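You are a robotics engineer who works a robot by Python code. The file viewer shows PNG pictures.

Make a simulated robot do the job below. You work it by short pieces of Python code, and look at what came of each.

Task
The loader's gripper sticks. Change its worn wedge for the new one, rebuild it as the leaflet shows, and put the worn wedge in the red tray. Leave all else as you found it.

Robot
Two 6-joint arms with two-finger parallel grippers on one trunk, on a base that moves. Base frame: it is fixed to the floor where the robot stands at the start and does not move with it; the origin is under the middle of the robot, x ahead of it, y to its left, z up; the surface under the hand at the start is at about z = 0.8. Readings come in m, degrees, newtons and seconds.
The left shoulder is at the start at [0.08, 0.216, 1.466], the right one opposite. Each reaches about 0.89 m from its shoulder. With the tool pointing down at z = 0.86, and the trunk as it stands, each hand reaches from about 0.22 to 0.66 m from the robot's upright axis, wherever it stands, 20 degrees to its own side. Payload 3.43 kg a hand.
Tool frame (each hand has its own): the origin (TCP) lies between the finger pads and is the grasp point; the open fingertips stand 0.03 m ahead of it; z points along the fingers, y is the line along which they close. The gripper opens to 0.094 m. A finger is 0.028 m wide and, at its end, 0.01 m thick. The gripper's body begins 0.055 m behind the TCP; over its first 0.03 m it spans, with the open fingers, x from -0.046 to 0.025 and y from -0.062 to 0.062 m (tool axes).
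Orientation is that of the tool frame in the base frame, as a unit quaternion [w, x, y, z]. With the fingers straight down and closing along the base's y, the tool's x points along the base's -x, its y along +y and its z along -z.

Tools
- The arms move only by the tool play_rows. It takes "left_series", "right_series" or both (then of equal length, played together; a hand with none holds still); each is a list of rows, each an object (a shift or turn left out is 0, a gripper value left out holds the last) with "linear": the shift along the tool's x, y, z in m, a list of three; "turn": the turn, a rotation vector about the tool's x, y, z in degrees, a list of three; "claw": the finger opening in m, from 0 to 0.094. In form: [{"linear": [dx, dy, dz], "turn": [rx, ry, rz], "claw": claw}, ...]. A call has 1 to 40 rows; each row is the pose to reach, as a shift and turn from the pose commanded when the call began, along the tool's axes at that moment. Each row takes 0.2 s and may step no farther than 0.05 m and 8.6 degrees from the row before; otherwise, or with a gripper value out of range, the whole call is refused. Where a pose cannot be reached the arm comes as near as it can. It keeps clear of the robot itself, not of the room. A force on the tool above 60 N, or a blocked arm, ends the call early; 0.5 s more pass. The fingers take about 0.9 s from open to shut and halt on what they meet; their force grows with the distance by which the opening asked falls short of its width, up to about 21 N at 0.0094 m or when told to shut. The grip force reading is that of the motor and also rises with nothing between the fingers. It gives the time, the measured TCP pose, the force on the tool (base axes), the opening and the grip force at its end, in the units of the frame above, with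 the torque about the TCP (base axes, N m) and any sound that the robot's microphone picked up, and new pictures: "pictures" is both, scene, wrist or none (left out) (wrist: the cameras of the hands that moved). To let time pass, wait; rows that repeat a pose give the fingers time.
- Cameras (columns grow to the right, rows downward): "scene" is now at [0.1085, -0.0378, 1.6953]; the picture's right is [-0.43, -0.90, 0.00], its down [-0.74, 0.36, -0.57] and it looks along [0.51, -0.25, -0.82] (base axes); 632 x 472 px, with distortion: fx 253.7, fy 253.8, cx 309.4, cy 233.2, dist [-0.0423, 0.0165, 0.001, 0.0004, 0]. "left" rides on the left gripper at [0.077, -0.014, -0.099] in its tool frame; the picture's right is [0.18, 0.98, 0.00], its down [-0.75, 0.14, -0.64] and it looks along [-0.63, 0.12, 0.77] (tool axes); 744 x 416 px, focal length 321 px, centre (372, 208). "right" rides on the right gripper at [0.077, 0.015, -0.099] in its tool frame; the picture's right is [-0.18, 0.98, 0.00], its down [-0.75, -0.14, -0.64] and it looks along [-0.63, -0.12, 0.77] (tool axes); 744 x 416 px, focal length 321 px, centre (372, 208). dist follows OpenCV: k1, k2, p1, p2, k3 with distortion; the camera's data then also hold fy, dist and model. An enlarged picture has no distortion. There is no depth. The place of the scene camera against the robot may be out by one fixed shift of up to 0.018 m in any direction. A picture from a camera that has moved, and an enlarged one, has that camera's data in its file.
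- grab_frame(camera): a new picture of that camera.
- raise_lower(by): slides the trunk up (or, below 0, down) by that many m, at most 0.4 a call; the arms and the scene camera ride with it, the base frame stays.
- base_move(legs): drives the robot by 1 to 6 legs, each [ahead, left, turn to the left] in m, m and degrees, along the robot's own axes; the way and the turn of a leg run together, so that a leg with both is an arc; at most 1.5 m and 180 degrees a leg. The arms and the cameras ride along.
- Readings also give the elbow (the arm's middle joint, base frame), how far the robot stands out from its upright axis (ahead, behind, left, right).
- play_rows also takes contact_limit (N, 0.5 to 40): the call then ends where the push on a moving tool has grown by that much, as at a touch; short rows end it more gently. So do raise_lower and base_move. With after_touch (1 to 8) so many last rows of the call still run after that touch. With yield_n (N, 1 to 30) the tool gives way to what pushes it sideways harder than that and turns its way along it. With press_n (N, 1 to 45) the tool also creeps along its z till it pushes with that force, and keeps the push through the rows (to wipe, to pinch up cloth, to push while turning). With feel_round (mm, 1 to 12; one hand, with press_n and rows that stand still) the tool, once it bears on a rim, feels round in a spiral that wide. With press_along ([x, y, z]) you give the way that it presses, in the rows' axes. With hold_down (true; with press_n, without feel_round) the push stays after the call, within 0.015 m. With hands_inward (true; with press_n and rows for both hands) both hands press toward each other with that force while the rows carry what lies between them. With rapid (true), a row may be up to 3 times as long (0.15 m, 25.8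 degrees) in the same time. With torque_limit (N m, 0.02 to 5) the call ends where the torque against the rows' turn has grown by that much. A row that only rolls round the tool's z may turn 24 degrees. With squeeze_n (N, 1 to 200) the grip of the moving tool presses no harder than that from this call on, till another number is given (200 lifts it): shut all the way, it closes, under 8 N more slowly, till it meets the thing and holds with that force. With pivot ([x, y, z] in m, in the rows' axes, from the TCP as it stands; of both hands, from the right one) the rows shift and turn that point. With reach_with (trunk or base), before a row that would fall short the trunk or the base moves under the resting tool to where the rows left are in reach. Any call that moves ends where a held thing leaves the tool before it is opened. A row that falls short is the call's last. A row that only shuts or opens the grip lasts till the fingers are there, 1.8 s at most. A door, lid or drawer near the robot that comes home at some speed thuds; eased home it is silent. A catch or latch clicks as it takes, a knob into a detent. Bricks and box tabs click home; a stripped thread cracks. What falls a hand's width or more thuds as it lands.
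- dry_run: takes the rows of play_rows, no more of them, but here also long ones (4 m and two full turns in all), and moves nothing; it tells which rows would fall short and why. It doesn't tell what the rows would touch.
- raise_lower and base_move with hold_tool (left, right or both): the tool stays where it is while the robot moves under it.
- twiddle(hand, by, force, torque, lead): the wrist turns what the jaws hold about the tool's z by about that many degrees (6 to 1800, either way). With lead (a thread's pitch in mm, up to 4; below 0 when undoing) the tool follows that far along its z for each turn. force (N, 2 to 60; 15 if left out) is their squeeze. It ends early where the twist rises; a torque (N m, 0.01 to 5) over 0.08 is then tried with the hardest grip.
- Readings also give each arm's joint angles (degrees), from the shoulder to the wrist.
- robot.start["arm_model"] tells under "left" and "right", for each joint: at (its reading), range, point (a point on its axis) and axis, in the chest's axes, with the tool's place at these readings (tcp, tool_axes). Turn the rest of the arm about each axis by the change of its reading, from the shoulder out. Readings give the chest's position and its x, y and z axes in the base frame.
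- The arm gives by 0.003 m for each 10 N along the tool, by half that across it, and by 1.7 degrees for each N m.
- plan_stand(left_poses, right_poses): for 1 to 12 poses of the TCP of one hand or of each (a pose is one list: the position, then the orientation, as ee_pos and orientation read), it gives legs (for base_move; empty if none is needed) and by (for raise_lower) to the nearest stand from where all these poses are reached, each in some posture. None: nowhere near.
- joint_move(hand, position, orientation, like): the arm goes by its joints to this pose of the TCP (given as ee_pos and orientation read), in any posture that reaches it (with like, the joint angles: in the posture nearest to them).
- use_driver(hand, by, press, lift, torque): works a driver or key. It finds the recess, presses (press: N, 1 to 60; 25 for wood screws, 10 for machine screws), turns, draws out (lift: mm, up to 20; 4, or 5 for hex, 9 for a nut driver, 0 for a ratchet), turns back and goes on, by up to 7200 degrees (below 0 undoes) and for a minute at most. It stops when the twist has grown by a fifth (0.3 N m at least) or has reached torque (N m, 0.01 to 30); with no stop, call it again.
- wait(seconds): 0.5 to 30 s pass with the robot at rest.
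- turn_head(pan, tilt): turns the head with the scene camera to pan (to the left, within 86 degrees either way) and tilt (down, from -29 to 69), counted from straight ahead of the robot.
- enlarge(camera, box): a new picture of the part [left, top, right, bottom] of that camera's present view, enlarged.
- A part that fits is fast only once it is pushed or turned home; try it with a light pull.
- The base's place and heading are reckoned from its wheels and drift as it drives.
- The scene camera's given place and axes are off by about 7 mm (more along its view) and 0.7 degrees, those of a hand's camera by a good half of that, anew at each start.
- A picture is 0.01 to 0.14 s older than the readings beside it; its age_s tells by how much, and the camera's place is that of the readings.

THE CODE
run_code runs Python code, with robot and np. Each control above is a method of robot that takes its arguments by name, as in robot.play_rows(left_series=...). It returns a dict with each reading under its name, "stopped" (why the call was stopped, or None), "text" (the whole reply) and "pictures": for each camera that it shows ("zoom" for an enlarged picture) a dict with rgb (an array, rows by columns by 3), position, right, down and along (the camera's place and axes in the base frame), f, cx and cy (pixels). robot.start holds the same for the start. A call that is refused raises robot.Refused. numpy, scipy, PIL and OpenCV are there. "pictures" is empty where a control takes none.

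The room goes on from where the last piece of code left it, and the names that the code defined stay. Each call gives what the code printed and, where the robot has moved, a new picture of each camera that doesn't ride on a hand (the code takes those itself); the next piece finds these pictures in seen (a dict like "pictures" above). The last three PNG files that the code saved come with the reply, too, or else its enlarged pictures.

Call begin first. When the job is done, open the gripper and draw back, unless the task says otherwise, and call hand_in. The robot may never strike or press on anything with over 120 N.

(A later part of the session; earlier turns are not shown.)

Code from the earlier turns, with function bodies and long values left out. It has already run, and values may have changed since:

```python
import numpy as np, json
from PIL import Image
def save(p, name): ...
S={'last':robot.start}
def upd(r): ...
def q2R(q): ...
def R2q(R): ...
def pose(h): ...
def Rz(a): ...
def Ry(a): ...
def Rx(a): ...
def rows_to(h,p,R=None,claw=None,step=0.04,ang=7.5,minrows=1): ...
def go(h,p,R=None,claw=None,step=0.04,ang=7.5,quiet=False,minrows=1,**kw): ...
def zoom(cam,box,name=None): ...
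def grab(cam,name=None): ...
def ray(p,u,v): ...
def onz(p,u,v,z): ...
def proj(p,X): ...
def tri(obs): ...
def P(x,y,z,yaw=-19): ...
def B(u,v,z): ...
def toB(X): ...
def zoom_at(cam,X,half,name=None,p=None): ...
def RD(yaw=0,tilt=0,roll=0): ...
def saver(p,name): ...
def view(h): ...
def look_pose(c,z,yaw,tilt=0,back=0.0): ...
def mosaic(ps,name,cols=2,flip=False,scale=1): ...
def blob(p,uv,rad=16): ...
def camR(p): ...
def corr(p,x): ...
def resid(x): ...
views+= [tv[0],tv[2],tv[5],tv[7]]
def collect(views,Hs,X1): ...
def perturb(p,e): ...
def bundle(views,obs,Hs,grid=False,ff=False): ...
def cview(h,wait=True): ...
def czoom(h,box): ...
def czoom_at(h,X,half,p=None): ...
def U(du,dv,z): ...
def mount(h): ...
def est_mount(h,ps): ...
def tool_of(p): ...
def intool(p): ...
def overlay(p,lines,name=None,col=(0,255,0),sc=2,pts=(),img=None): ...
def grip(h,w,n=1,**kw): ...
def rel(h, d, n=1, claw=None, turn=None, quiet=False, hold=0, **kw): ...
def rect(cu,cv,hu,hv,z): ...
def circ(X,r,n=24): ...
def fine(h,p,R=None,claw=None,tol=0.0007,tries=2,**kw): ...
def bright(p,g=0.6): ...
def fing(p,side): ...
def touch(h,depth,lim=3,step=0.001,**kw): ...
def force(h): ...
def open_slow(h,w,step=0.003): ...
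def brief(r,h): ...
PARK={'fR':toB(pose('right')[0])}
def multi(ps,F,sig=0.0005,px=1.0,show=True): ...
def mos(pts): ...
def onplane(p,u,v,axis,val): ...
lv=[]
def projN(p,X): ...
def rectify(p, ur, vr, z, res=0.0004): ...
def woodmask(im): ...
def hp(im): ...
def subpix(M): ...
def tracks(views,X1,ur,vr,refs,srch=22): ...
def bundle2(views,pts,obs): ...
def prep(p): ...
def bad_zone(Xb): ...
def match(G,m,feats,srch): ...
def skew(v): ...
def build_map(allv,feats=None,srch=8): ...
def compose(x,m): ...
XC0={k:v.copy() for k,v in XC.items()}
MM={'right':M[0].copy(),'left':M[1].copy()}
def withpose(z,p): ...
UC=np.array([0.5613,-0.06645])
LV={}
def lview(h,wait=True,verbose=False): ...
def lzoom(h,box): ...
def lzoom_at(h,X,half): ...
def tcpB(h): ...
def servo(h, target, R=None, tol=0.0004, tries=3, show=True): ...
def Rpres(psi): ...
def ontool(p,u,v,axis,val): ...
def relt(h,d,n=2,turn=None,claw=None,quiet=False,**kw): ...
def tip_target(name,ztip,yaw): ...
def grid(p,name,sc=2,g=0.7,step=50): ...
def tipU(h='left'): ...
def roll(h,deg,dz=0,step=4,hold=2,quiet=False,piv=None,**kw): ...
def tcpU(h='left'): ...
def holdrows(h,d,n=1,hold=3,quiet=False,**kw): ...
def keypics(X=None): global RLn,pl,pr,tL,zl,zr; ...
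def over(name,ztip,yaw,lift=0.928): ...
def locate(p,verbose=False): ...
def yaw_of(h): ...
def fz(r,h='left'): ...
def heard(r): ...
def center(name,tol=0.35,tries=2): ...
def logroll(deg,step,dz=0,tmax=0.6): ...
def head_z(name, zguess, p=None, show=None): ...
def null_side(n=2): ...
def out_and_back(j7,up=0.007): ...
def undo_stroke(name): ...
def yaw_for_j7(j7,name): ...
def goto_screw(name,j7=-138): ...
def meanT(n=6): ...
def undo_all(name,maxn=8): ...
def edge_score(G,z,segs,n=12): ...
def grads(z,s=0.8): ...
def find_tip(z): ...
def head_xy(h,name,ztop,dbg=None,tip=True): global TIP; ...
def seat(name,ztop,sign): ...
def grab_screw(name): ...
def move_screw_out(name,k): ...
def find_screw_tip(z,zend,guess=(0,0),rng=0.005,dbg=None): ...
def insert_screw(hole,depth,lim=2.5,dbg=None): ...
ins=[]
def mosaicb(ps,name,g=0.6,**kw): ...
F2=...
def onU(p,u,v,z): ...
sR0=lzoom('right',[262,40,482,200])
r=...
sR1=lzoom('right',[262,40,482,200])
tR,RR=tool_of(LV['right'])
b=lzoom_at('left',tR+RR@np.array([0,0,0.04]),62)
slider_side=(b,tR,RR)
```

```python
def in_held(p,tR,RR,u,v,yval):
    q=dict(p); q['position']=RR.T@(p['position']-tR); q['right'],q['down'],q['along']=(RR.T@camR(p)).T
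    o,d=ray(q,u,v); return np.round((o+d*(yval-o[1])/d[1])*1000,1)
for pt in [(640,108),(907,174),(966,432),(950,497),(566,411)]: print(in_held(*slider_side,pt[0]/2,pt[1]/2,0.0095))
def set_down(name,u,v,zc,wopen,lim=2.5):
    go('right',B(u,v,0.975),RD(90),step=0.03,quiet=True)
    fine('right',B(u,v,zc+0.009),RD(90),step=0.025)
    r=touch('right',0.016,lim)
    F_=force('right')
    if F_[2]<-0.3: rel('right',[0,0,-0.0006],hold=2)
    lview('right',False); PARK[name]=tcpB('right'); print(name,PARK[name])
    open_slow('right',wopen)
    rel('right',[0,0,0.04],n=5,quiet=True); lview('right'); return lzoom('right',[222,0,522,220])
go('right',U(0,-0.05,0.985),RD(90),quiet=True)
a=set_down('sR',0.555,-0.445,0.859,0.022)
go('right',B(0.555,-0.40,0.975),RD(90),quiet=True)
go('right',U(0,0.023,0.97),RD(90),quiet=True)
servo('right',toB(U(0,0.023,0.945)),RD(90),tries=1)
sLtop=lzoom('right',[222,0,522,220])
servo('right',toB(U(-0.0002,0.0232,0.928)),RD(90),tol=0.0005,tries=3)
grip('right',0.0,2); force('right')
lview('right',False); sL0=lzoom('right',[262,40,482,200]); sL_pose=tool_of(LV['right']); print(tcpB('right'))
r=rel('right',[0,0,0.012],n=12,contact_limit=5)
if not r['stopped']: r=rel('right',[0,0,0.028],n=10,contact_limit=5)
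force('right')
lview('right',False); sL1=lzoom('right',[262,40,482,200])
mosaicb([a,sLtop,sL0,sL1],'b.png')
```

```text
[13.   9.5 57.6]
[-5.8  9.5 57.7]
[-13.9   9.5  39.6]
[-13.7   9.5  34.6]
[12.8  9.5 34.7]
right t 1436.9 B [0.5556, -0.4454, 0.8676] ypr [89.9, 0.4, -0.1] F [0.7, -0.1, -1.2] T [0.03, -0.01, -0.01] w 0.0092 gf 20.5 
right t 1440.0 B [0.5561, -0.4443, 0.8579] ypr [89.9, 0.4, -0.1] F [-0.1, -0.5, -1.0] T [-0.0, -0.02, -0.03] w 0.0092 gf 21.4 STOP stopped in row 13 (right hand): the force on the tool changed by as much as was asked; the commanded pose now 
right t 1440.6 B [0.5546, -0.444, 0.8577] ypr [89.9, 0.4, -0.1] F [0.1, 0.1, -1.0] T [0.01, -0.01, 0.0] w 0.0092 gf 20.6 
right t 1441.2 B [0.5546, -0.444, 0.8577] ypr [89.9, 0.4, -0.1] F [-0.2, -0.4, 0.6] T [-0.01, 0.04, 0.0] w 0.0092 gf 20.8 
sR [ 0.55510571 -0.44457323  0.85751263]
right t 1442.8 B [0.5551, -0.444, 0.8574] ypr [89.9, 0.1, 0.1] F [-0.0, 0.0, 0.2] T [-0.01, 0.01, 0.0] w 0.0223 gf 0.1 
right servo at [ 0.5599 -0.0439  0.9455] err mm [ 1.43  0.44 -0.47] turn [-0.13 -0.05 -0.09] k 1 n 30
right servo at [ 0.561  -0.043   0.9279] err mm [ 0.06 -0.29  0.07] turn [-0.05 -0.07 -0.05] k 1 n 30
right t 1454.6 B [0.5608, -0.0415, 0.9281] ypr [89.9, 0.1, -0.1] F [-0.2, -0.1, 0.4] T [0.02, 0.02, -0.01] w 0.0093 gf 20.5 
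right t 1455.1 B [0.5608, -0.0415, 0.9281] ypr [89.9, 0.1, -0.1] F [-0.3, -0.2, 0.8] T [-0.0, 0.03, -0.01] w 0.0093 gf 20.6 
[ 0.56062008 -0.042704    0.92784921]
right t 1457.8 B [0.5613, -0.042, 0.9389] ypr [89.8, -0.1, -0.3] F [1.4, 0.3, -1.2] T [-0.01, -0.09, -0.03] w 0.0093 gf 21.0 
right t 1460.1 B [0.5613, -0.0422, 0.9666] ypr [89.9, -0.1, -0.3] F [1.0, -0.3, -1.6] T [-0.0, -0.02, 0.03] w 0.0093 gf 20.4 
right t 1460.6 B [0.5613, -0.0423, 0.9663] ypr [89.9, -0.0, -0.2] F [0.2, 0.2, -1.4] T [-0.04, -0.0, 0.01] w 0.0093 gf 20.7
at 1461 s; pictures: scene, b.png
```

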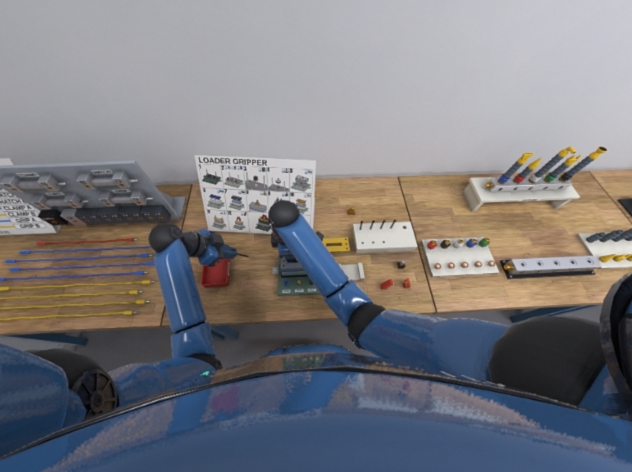

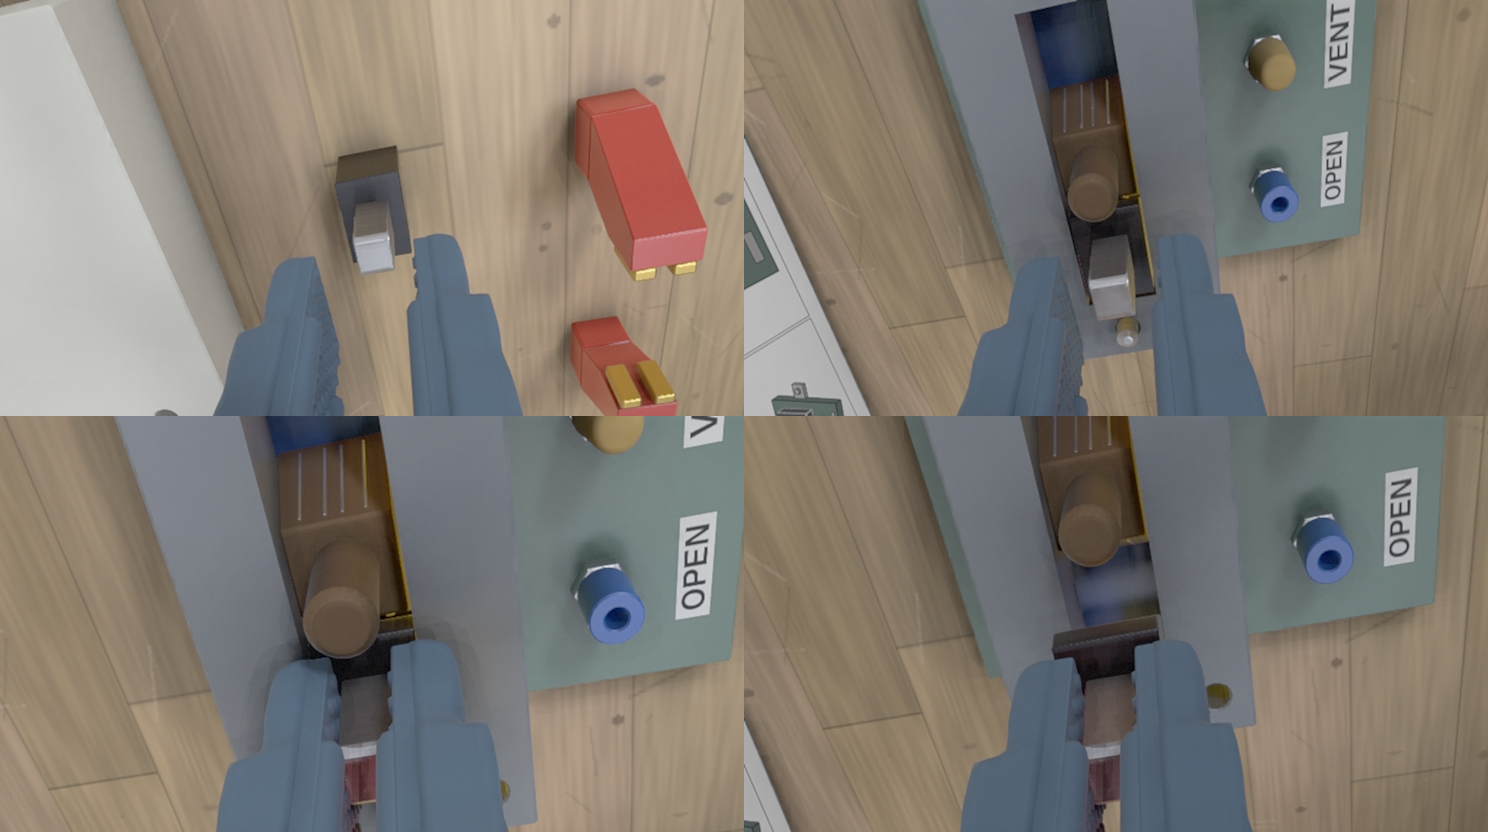

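```python
rel('right',[0,0,0.022],n=3,quiet=True)
go('right',U(0,-0.1,0.988),RD(90),quiet=True)
a=set_down('sL',0.555,-0.37,0.858,0.022)
go('right',B(0.555,-0.33,0.975),RD(90),quiet=True)
wv=[]
for (du,dv,z,yaw,tilt) in [(0,0.02,0.965,90,0),(0.04,0,0.965,0,-12),(0,-0.02,0.965,-90,0)]:
    r=go('right',U(du,dv,z),RD(yaw,tilt),claw=0.06,quiet=True)
    lview('right'); wv.append(lzoom_at('right',U(0,0,0.885),100))
mosaicb(wv+[a],'a.png')
```

```text
right t 1467.7 B [0.5556, -0.3684, 0.8676] ypr [89.9, 0.4, 0.4] F [-0.3, -0.6, -1.3] T [0.02, 0.02, -0.02] w 0.0093 gf 20.4 
right t 1470.6 B [0.5572, -0.3685, 0.8582] ypr [89.9, 0.5, -0.2] F [0.5, -0.0, -1.2] T [0.0, -0.03, -0.01] w 0.0093 gf 21.3 STOP stopped in row 12 (right hand): the force on the tool changed by as much as was asked; the commanded pose now 
right t 1471.1 B [0.5572, -0.3685, 0.8582] ypr [89.9, 0.5, -0.2] F [-0.1, -0.2, -0.9] T [0.02, -0.02, 0.0] w 0.0093 gf 20.9 
right t 1471.8 B [0.5569, -0.369, 0.8579] ypr [89.9, 0.5, -0.1] F [-0.1, -0.1, 0.3] T [-0.0, 0.03, 0.03] w 0.0093 gf 20.8 
sL [ 0.5564842 -0.3693676  0.8579189]
right t 1473.2 B [0.5575, -0.3683, 0.8558] ypr [89.9, 0.5, -0.1] F [-0.1, -0.2, 0.3] T [0.03, 0.02, 0.0] w 0.0197 gf 0.1
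at 1486 s; pictures: scene, a.png
```

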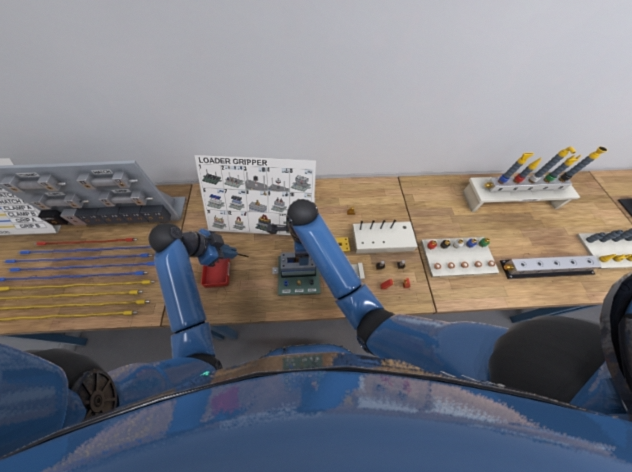

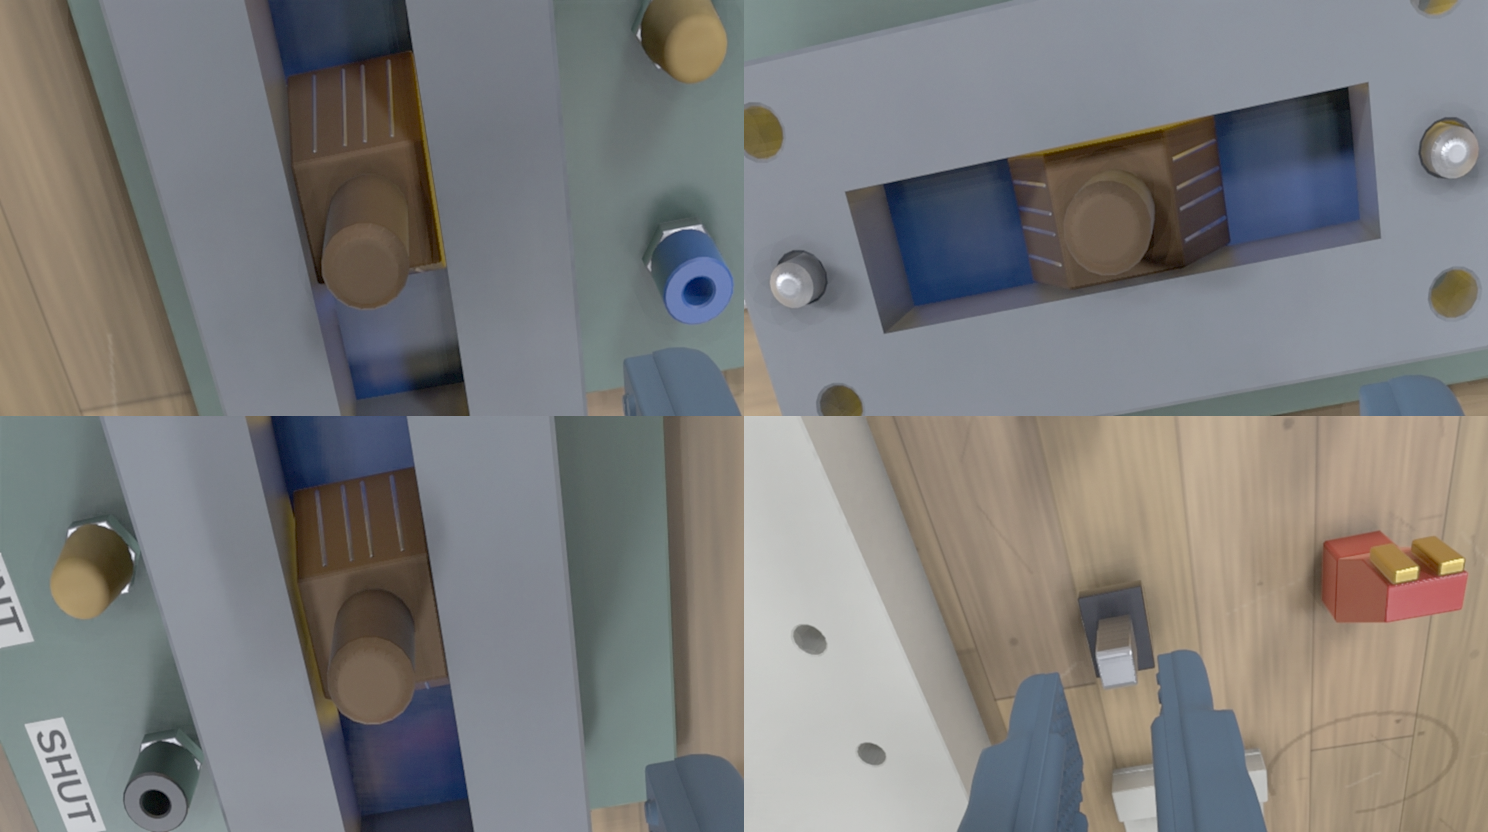

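```python
Fw={'stem':[(364,265),(1108,229),(371,684)],'topFR':[(414,138),(1045,153),(323,697)],'topBR':[(296,161),(1070,286)],'topFL':[(441,264),(1165,128),(300,578)],'topBL':[(318,281),(1183,266),(428,556)],'botR_F':[(412,51),(1008,158)],'botL_B':[(1229,243),(413,468)]}
Xw,_=multi(wv,{k:mos(v) for k,v in Fw.items()},sig=0.0002)
go('right',U(0,0,0.965),RD(0),claw=0.024,quiet=True)
go('right',U(0,0,0.96),RD(90),quiet=True)
servo('right',toB(U(0,0,0.942)),RD(90),tries=1)
servo('right',toB(U(0,0,0.9255)),RD(90),tol=0.0005,tries=3)
grip('right',0.0,2); force('right')
lview('right',False); w0=lzoom('right',[262,40,482,200]); w_pose=tool_of(LV['right']); print(tcpB('right'))
for k in range(4):
    r=rel('right',[0,0,0.0015],hold=2)
    if fz(r,'right')[2]<-14: break
lview('right',False); w1=lzoom('right',[262,40,482,200]); mosaicb([w0,w1],'a.png')
```

```text
E [[0.04, 0.07, 0.04], [-0.11, -0.14, -0.0], [0.07, 0.07, -0.04]] rms 1.69
stem [ 4.000e-01 -2.000e-01  9.084e+02]
topFR [ -9.4  -8.9 887. ]
topBR [  9.4  -9.  886.8]
topFL [ -9.3   9.3 887.9]
topBL [  9.9   8.7 887.4]
botR_F [ -9.4 -16.7 870.8]
botL_B [  9.6  16.6 870.4]
right servo at [ 0.5611 -0.0668  0.9424] err mm [ 0.17  0.38 -0.41] turn [ 0.12 -0.16  0.25] k 1 n 32
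right servo at [ 0.5618 -0.0667  0.9247] err mm [-0.54  0.25  0.77] turn [ 0.26 -0.27 -0.25] k 3 n 30
right t 1498.0 B [0.5623, -0.0661, 0.9258] ypr [90.4, 0.4, 0.3] F [-0.2, -0.0, 0.2] T [-0.01, 0.02, -0.03] w 0.0109 gf 21.4 
right t 1498.5 B [0.5623, -0.0661, 0.9258] ypr [90.4, 0.4, 0.3] F [-0.4, 0.0, -0.2] T [0.02, 0.02, 0.01] w 0.0109 gf 20.8 
[ 0.56184401 -0.06668065  0.92551883]
right t 1499.5 B [0.5614, -0.0664, 0.9253] ypr [90.4, 0.3, 0.4] F [-0.2, 0.5, -1.0] T [0.01, 0.03, 0.0] w 0.0109 gf 21.3 
right t 1500.1 B [0.5609, -0.0655, 0.9278] ypr [90.4, 0.4, 0.3] F [0.3, 0.9, -1.0] T [-0.03, -0.0, 0.03] w 0.0109 gf 21.3 
right t 1500.8 B [0.5619, -0.0657, 0.928] ypr [90.4, 0.4, 0.3] F [-0.4, -0.2, -1.0] T [-0.02, 0.03, -0.02] w 0.0109 gf 20.8 
right t 1501.5 B [0.5618, -0.0657, 0.9306] ypr [90.4, 0.4, 0.3] F [-0.2, 0.3, -1.1] T [0.01, 0.0, 0.01] w 0.0109 gf 21.1
at 1502 s; pictures: scene, a.png
```

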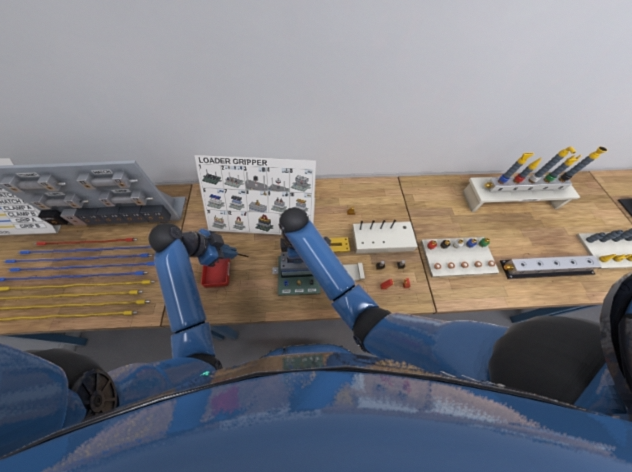

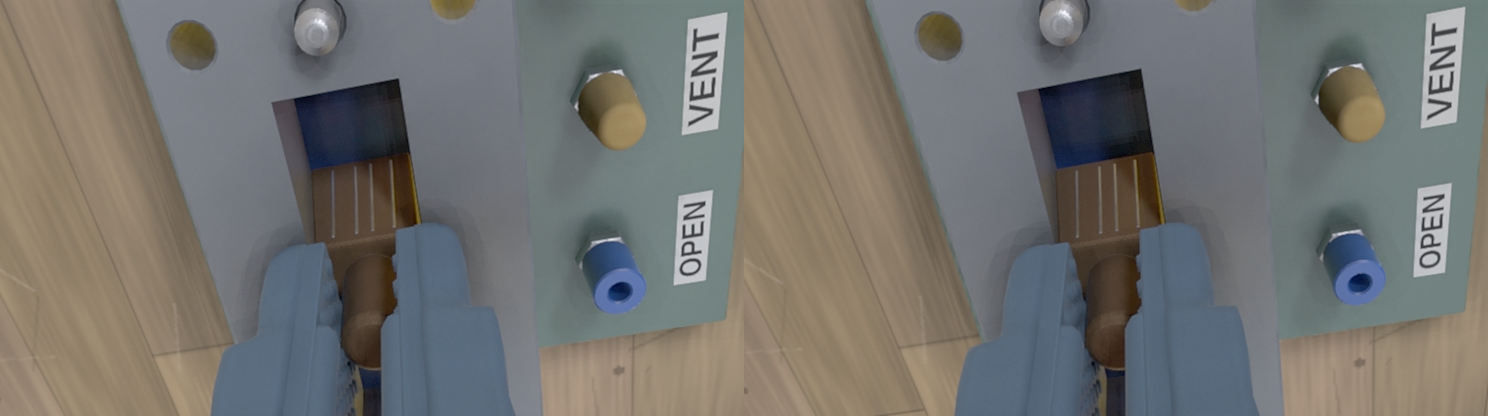

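```python
r=rel('right',[0,0,0.04],n=16,contact_limit=5)
lview('right'); w2=lzoom('right',[262,20,482,180])
rel('right',[0,0.035,0.01],n=3); lview('right'); w3=lzoom_at('right',U(0,0,0.87),100)
lview('left',False); tR,RR=tool_of(LV['right']); b=lzoom_at('left',tR+RR@np.array([0,0,0.04]),70)
mosaicb([w2,w3,b],'a.png')
sc=grab('scene'); zt=zoom_at('scene',B(0.56,0.21,0.81),45,'b.png'); 
pt=locate(corr(corr(lv[0],XC0['left']),MM['left'])); save(pt,'c.png')
```

```text
right t 1505.2 B [0.5619, -0.0656, 0.9718] ypr [90.4, 0.4, 0.3] F [-0.1, -0.4, -0.8] T [-0.02, 0.0, 0.02] w 0.0109 gf 20.7 
right t 1506.7 B [0.5615, -0.0319, 0.9808] ypr [90.4, 0.4, 0.3] F [0.1, 0.5, -1.0] T [-0.01, -0.0, -0.03] w 0.0109 gf 21.0
at 1507 s; pictures: scene, a.png, b.png, c.png
```

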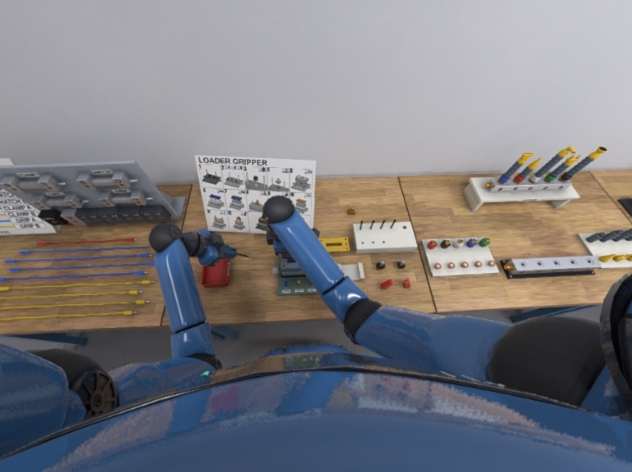

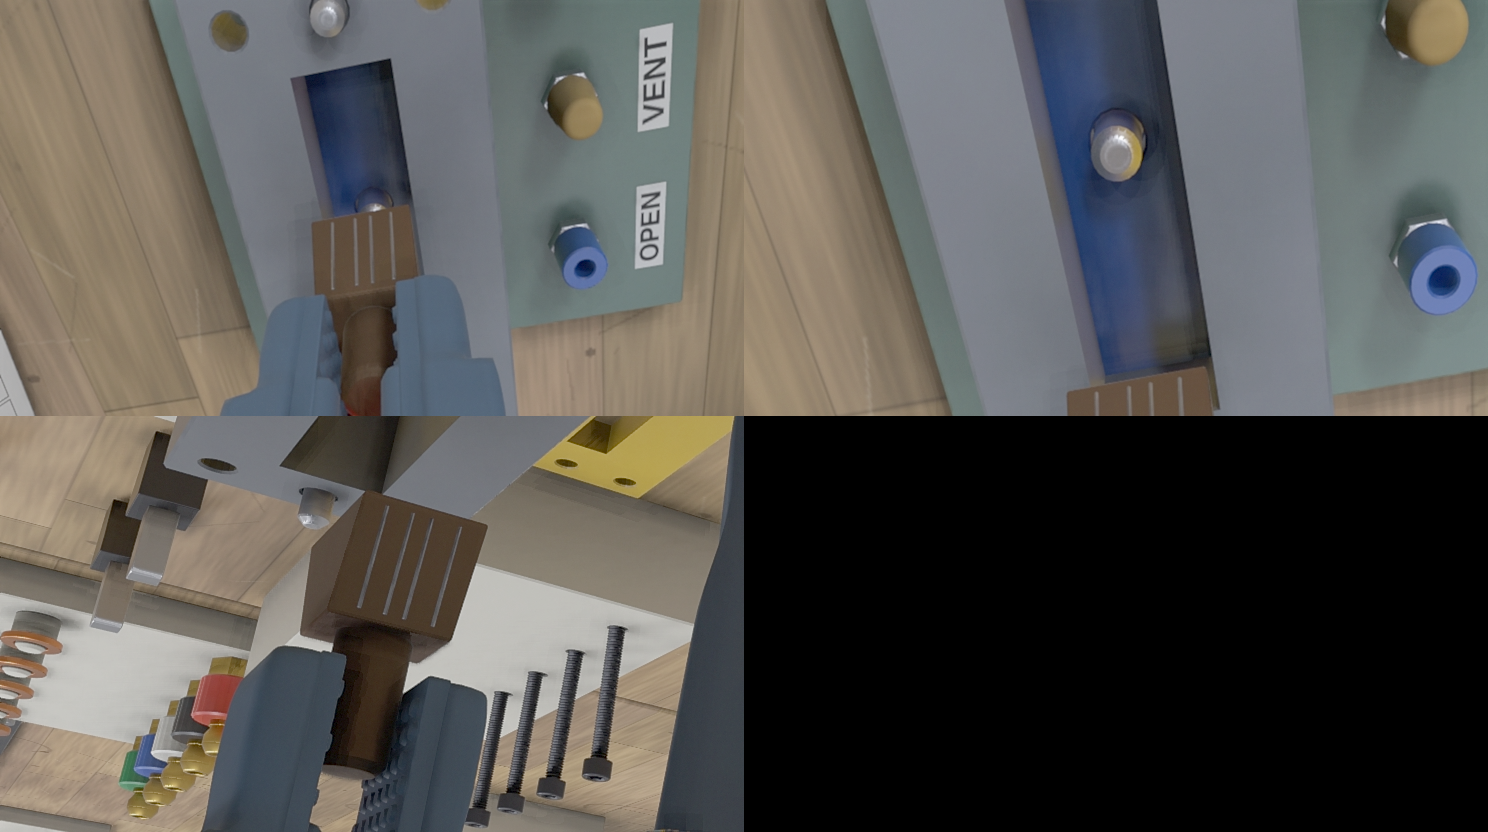

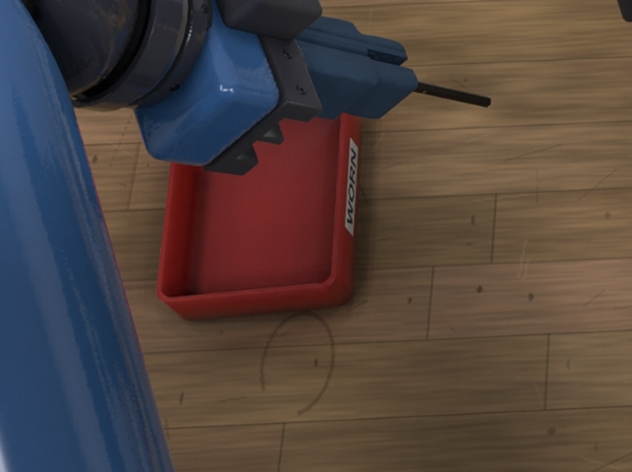

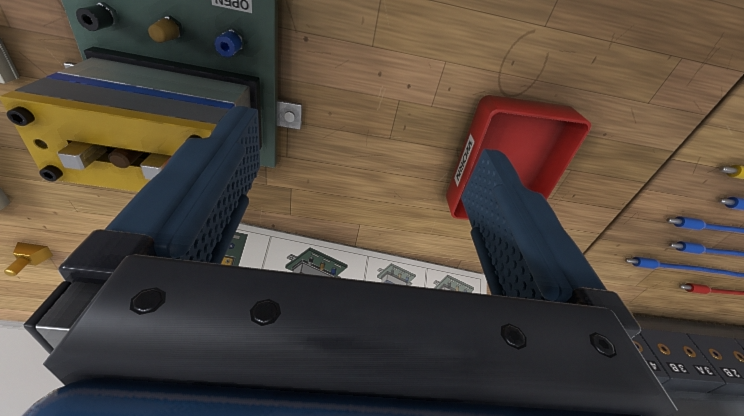

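```python
for z_ in (0.825,0.83): print([np.round(toB(onz(pt,u,v,z_)),3).tolist() for u,v in [(490,110),(591,122),(452,218)]],[np.round(toB(onz(zt,u,v,z_)),3).tolist() for u,v in [(158,296),(340,282)]])
print(toB(onz(pt,484,95,0.8)))
vv=[corr(corr(views[i],XC0['right']),MM['right']) for i in (2,4,8)]
print(toB(onz(vv[0],381,243,0.838)))
r=go('left',B(0.50,0.30,1.0),RD(-20,40),step=0.03)
r=go('left',B(0.55,0.36,1.17),RD(0,75),step=0.03); print(r['left_joint angles'],toB(r['left_elbow']))
```

```text
[[0.515, 0.189, 0.825], [0.509, 0.279, 0.825], [0.637, 0.199, 0.825]] [[0.524, 0.282, 0.825], [0.527, 0.191, 0.825]]
[[0.514, 0.187, 0.83], [0.508, 0.275, 0.83], [0.633, 0.197, 0.83]] [[0.522, 0.279, 0.83], [0.525, 0.189, 0.83]]
[0.51195833 0.18935334 0.8       ]
[ 0.79805891 -0.29948353  0.838     ]
left t 1509.2 B [0.4985, 0.2996, 1.0007] ypr [-20.1, -40.0, -0.2] F [-0.2, -0.2, 0.1] T [-0.02, 0.0, 0.01] w 0.0046 gf 20.9 
left t 1511.1 B [0.551, 0.3613, 1.1711] ypr [0.1, -75.2, 0.0] F [-0.3, -0.0, 0.1] T [0.01, 0.01, 0.04] w 0.0046 gf 21.0 
[53.3, -7.8, 0.0, 128.9, 56.5, -68.9, -47.6] [0.18230331 0.126934   1.0902    ]
at 1511 s; pictures: scene
```

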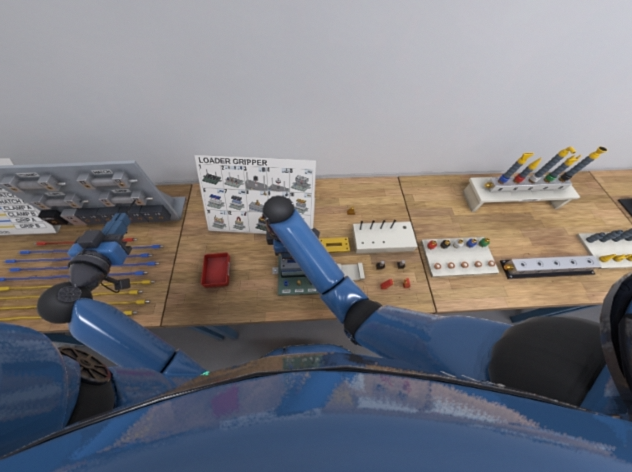

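```python
r=go('left',B(0.53,0.44,1.19),RD(10,75),step=0.03)
r=go('right',B(0.56,0.10,1.0),RD(90),step=0.025)
rows=rows_to('right',B(0.555,0.226,1.05),RD(90),step=0.02); print(robot.dry_run(right_series=rows)['text'])
r=go('right',B(0.555,0.226,1.05),RD(90),step=0.02); print(r['right_joint angles'],toB(r['right_elbow']),r['stands out'])
r=upd(robot.raise_lower(by=-0.12)); brief(r,'right'); brief(r,'left')
save(lview('right',True,True),'a.png')
```

```text
left t 1512.3 B [0.5306, 0.4395, 1.1878] ypr [10.7, -74.9, -0.3] F [0.2, -0.0, -1.4] T [0.0, 0.0, 0.03] w 0.0046 gf 21.1 
right t 1514.1 B [0.5586, 0.1024, 1.0018] ypr [89.6, -0.1, -0.3] F [0.2, 0.8, -0.6] T [0.02, -0.02, -0.02] w 0.0109 gf 20.9 
right hand would fall short: row 7 (row 7: the arm would meet the robot's body; short by 0.007 m and 0.0 degrees; no clear posture reaches the last pose from here; it does with the base 0.071 m ahead and 0.071 to the left; it does with the tool turned by [14.0, -5.0, 0.0] degrees about the base axes; with reach_with the robot looks for a place from which the rows are in reach)
right t 1515.9 B [0.5571, 0.217, 1.0438] ypr [89.6, 0.0, -0.3] F [-0.0, 0.1, -1.2] T [-0.03, 0.01, 0.01] w 0.0109 gf 21.5  right hand out of reach, approached as far as the arm can: row 7 (row 7: the arm would meet the robot's body; short by 0.008 m and 0.0 degrees)
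[-54.2, 52.3, 0.0, 41.9, -0.2, -94.0, -34.9] [ 0.37242103 -0.04531353  1.2606    ] [0.501, 0.406, 0.557, 0.346]
right t 1517.9 B [0.5548, 0.2166, 0.9263] ypr [89.6, 0.0, -0.3] F [-0.2, 0.3, -0.6] T [0.04, -0.01, 0.01] w 0.0109 gf 21.1 
left t 1517.9 B [0.5307, 0.439, 1.0698] ypr [10.3, -74.8, -0.1] F [0.6, 0.2, -1.2] T [0.01, 0.0, 0.03] w 0.0046 gf 21.2 
locate n 19 E [-0.26 -1.17 -0.  ] sd [0.03 0.05 0.09] med 0.09
at 1518 s; pictures: scene, a.png
```

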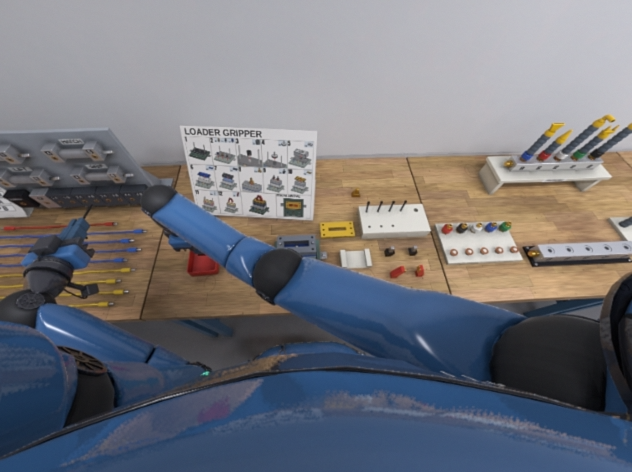

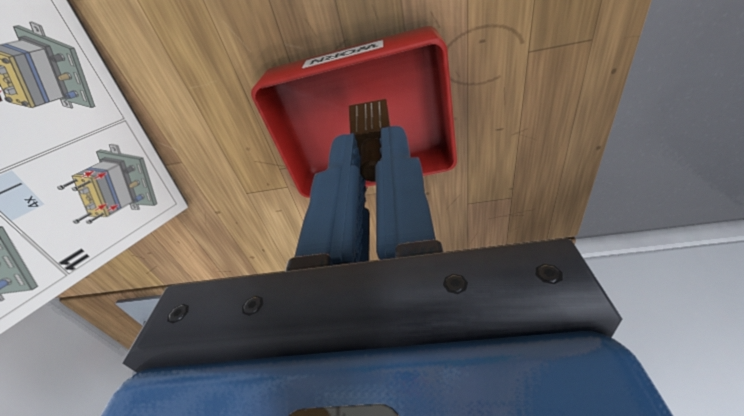

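```python
r=go('right',B(0.572,0.226,0.955),RD(90),step=0.015); print(r['right_joint angles'])
r=upd(robot.raise_lower(by=-0.06)); brief(r,'right'); brief(r,'left'); print(r['chest position'])
p=lview('right',True,True); print(tcpB('right'))
z=lzoom('right',[202,0,542,220]); t=tcpB('right')
overlay(z,[[B(t[0]+a,t[1]+b,0.803) for a,b in [(-.0095,-.0167),(-.0095,.0167),(.0095,.0167),(.0095,-.0167),(-.0095,-.0167)]]],'a.png')
```

```text
right t 1519.4 B [0.5742, 0.2257, 0.9536] ypr [90.3, -0.2, 0.3] F [0.5, -0.2, -1.2] T [-0.0, 0.01, -0.01] w 0.0109 gf 20.9 
[-53.3, 58.5, 0.0, 34.7, 0.3, -93.3, -36.4]
right t 1520.7 B [0.575, 0.2252, 0.8929] ypr [90.3, -0.2, 0.3] F [0.0, -0.1, -1.4] T [-0.02, -0.01, -0.03] w 0.0109 gf 20.9 
left t 1520.7 B [0.5291, 0.4393, 1.0097] ypr [10.4, -74.8, -0.0] F [-0.2, -0.3, -0.9] T [0.0, 0.02, 0.03] w 0.0046 gf 21.3 
[0.0761, -0.1163, 1.2764]
locate n 12 E [ 0.07 -0.1   0.  ] sd [0.04 0.05 0.07] med 0.05
[0.57340722 0.22498931 0.89393329]
at 1521 s; pictures: scene, a.png
```

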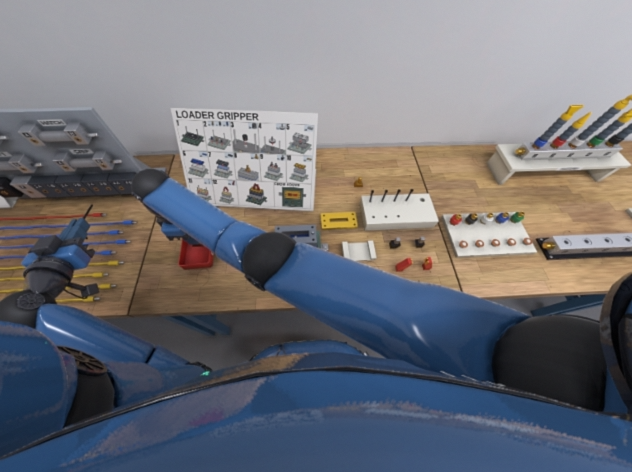

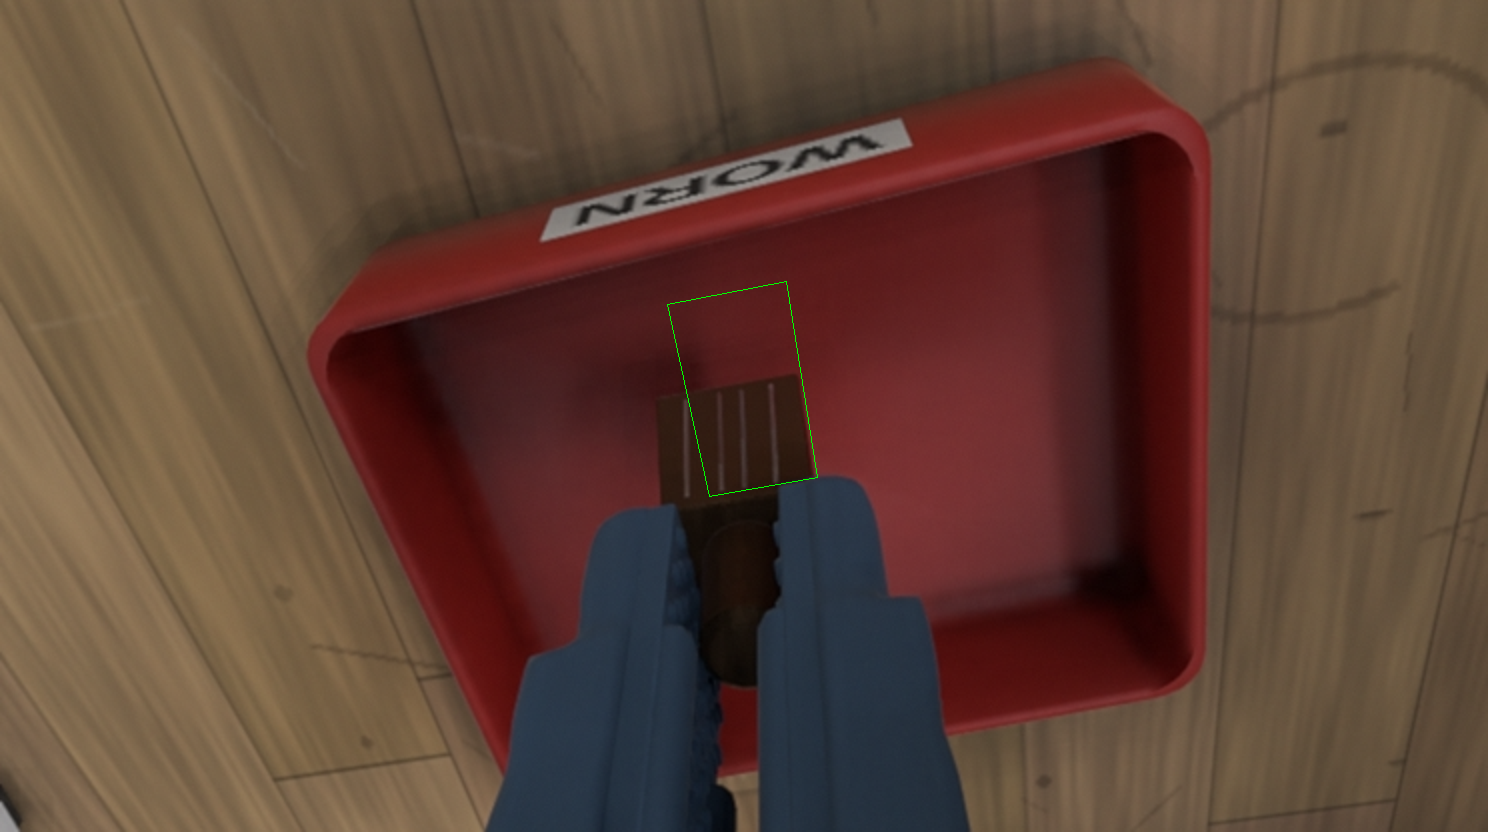

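```python
r=upd(robot.raise_lower(by=-0.027,contact_limit=4)); brief(r,'right')
r=touch('right',0.014,2.5)
F_=force('right')
if F_[2]<-0.4: rel('right',[0,0,-0.0008],hold=2)
print(S['last']['right_joint angles'])
if r['stopped']:
    open_slow('right',0.03)
    r=upd(robot.raise_lower(by=0.10)); brief(r,'right')
    lview('right'); save(lzoom('right',[202,0,542,220]),'a.png')
```

```text
right t 1523.4 B [0.5739, 0.2245, 0.8648] ypr [90.3, -0.2, 0.3] F [-0.4, 0.8, -0.7] T [-0.02, 0.02, 0.0] w 0.0109 gf 21.0 
right t 1526.0 B [0.5731, 0.2261, 0.8597] ypr [90.3, -0.2, 0.3] F [0.4, -0.9, -0.7] T [0.0, 0.0, 0.0] w 0.0109 gf 20.9 STOP stopped in row 10 (right hand): the force on the tool changed by as much as was asked; the commanded pose now 
right t 1526.5 B [0.5732, 0.2263, 0.8597] ypr [90.3, -0.2, 0.3] F [-0.0, 0.0, -1.0] T [0.0, 0.02, 0.01] w 0.0109 gf 21.2 
right t 1527.2 B [0.5733, 0.2263, 0.8595] ypr [90.3, -0.2, 0.3] F [-0.5, 0.2, -0.7] T [-0.01, -0.0, 0.0] w 0.0109 gf 21.1 
[-53.3, 58.8, 0.0, 32.8, 0.2, -91.6, -36.3]
right t 1529.2 B [0.5738, 0.2265, 0.8582] ypr [90.3, -0.1, 0.3] F [-0.1, -0.0, 0.2] T [-0.0, 0.01, 0.01] w 0.0297 gf 0.0 
right t 1531.0 B [0.5744, 0.226, 0.9586] ypr [90.3, -0.1, 0.3] F [0.3, -1.2, -0.6] T [0.02, -0.06, -0.01] w 0.0297 gf 0.0
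at 1532 s; pictures: scene, a.png
```

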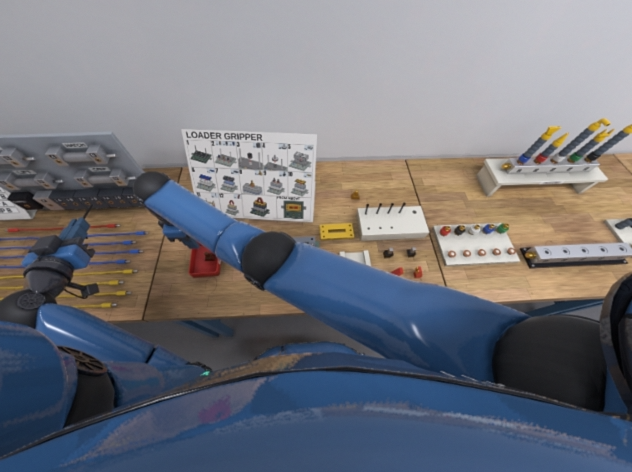

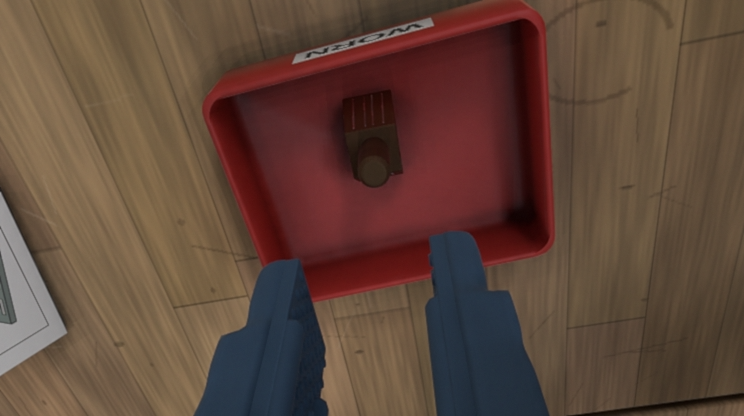

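```python
r=upd(robot.raise_lower(by=0.105)); brief(r,'right')
go('right',B(0.56,0.0,1.0),RD(90),step=0.03)
go('right',B(0.62,-0.28,1.0),RD(90),claw=0.05)
r=go('right',B(0.80,-0.30,1.03),RD(90),step=0.03); print(r['right_joint angles'])
r=upd(robot.raise_lower(by=-0.09)); brief(r,'right'); print(r['chest position'])
nv=[]
lview('right',True,True); nv.append(lzoom_at('right',B(0.80,-0.30,0.82),70))
r=go('right',B(0.80,-0.30,0.945),RD(10)); 
lview('right',True,True); nv.append(lzoom_at('right',B(0.80,-0.30,0.82),70))
grid(nv[0],'a.png'); grid(nv[1],'b.png')
```

```text
right t 1533.5 B [0.5744, 0.2257, 1.063] ypr [90.3, -0.1, 0.3] F [-0.8, 0.4, -0.4] T [-0.02, -0.03, 0.01] w 0.0297 gf 0.1 
right t 1535.6 B [0.5587, 0.0001, 1.0012] ypr [90.3, -0.3, 0.2] F [0.3, 0.3, -0.3] T [0.0, 0.0, 0.0] w 0.0297 gf 0.1 
right t 1537.7 B [0.6196, -0.2828, 1.0022] ypr [89.8, 0.1, -0.3] F [0.3, 0.4, -1.0] T [-0.02, 0.02, 0.0] w 0.0497 gf 0.1 
right t 1539.6 B [0.8004, -0.2963, 1.0279] ypr [89.9, 0.1, 0.2] F [0.2, 0.8, -0.5] T [0.01, 0.05, 0.01] w 0.0497 gf 0.1 
[0.5, 45.9, 0.0, 51.9, -0.1, -97.9, -89.7]
right t 1541.2 B [0.7989, -0.2973, 0.938] ypr [89.8, 0.1, 0.1] F [0.1, -0.3, 0.4] T [0.0, -0.01, 0.0] w 0.0497 gf 0.1 
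[0.0768, -0.115, 1.3649]
locate n 23 E [-0.85  0.7  -0.05] sd [0.03 0.04 0.06] med 0.07
right t 1544.4 B [0.7986, -0.2987, 0.9456] ypr [10.2, 0.1, -0.0] F [0.4, -0.1, -0.2] T [-0.01, -0.0, -0.01] w 0.0497 gf 0.2 
locate n 25 E [ 0.55  0.87 -0.1 ] sd [0.05 0.05 0.15] med 0.2
at 1545 s; pictures: scene, a.png, b.png
```

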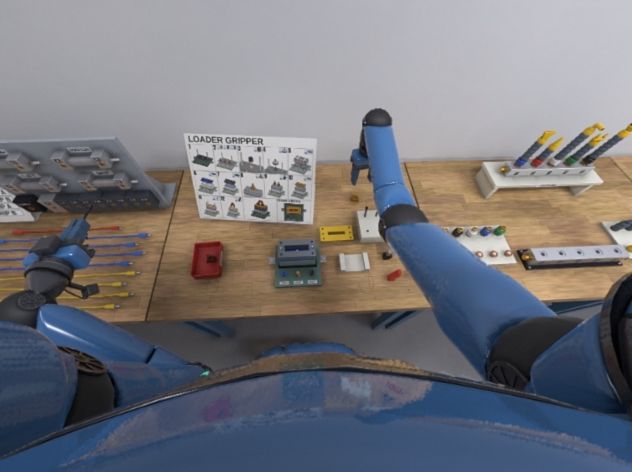

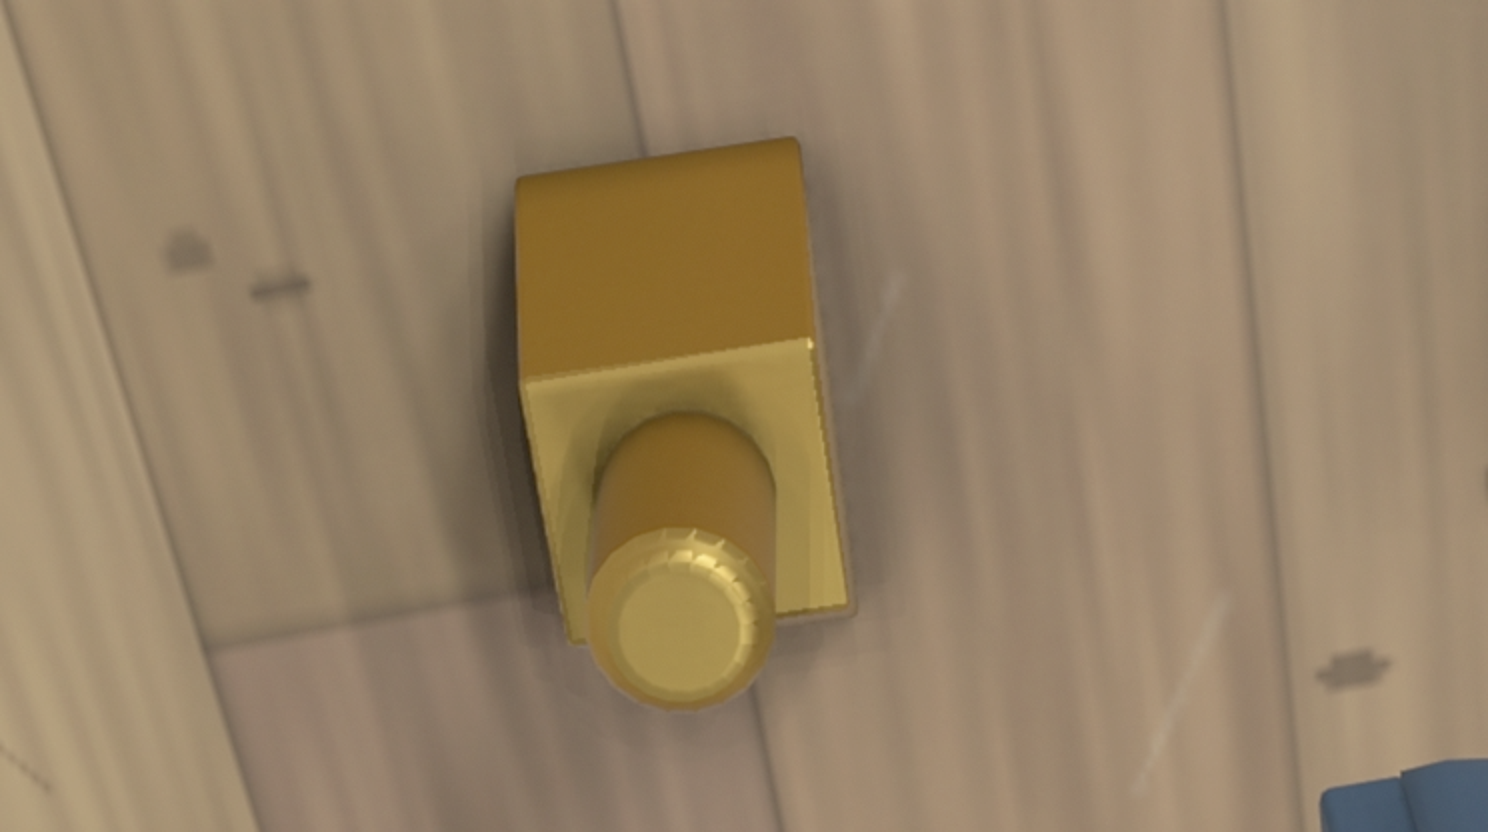

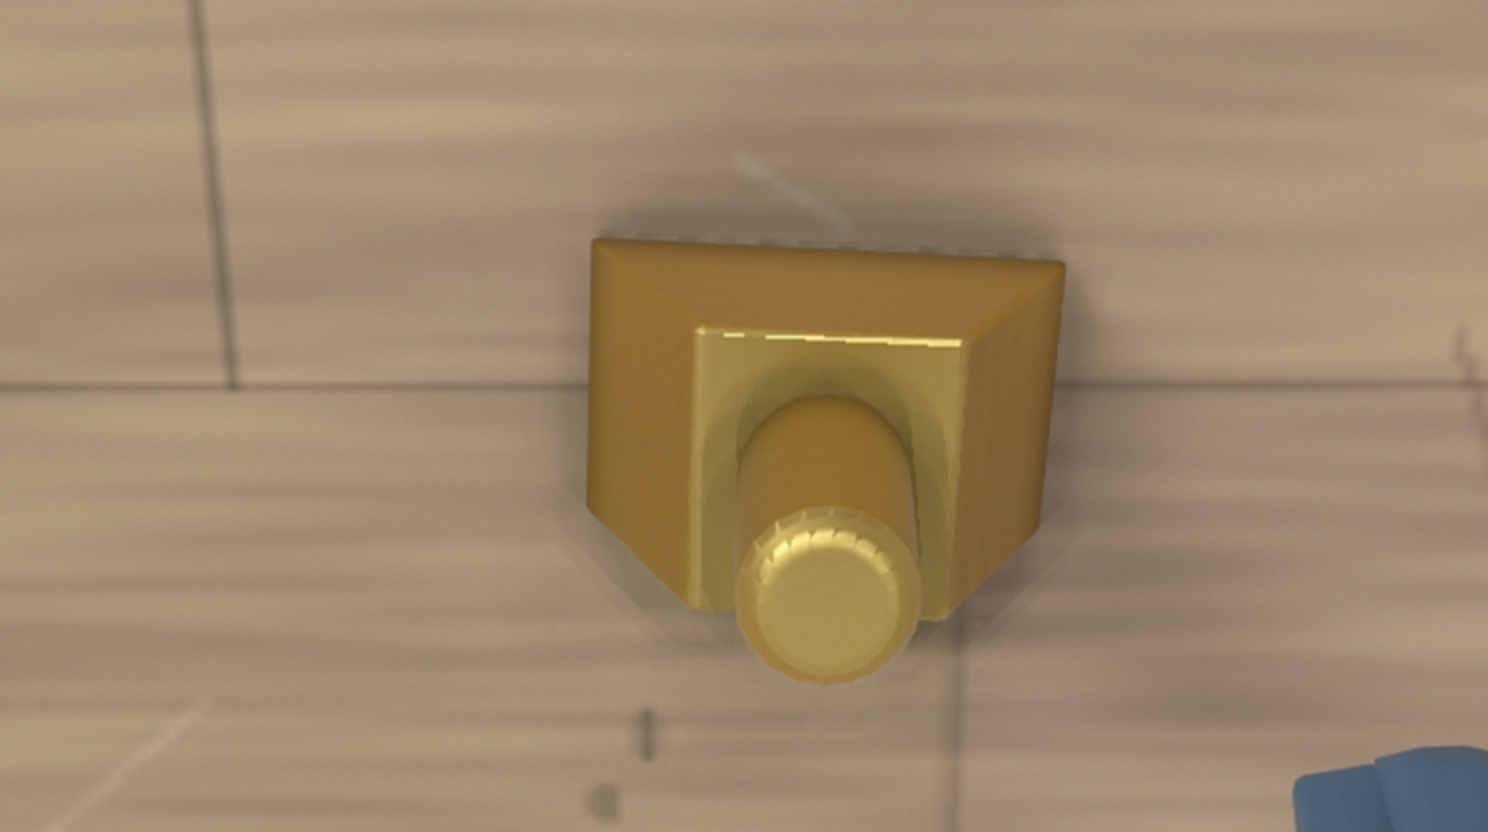

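```python
a,b=nv
for n_,A_,B_ in [('stem',(681,624),(828,601)),('topFR',(813,341),(696,327)),('topBR',(524,381),(692,608)),('topFL',(851,609),(968,340)),('topBL',(569,643),(943,621)),('botFR',(798,137),(592,238)),('botBR',(516,177),(587,506))]:
    X,res=tri([(a,A_[0]/2,A_[1]/2),(b,B_[0]/2,B_[1]/2)]); print(n_,np.round(toB(X),4),res)
p1=toB(onz(b,592/2,238/2,0.8003)); p2=toB(onz(b,1066/2,261/2,0.8003)); d=p2-p1; print(p1,p2,np.degrees(np.arctan2(-d[0],d[1])))
p1=toB(onz(a,798/2,137/2,0.8003)); p2=toB(onz(a,516/2,177/2,0.8003)); d=p2-p1; print(p1,p2,np.degrees(np.arctan2(d[1],d[0])))
```

```text
stem [ 0.805  -0.2948  0.8392] [0.0001 0.0001]
topFR [ 0.795  -0.3033  0.8181] [0. 0.]
topBR [ 0.8142 -0.304   0.8176] [0.0002 0.0002]
topFL [ 0.7957 -0.2854  0.8184] [0.0001 0.0001]
topBL [ 0.8152 -0.2864  0.8178] [0.0001 0.0001]
botFR [ 0.7946 -0.3109  0.8005] [0.0001 0.0001]
botBR [ 0.8138 -0.3119  0.8001] [0. 0.]
[ 0.79469167 -0.31091962  0.8003    ] [ 0.79641889 -0.27754048  0.8003    ] -2.9621592122789577
[ 0.79453374 -0.31091668  0.8003    ] [ 0.81378864 -0.31198615  0.8003    ] -3.1791133796334834
at 1545 s; pictures: none, as the robot has not moved
```

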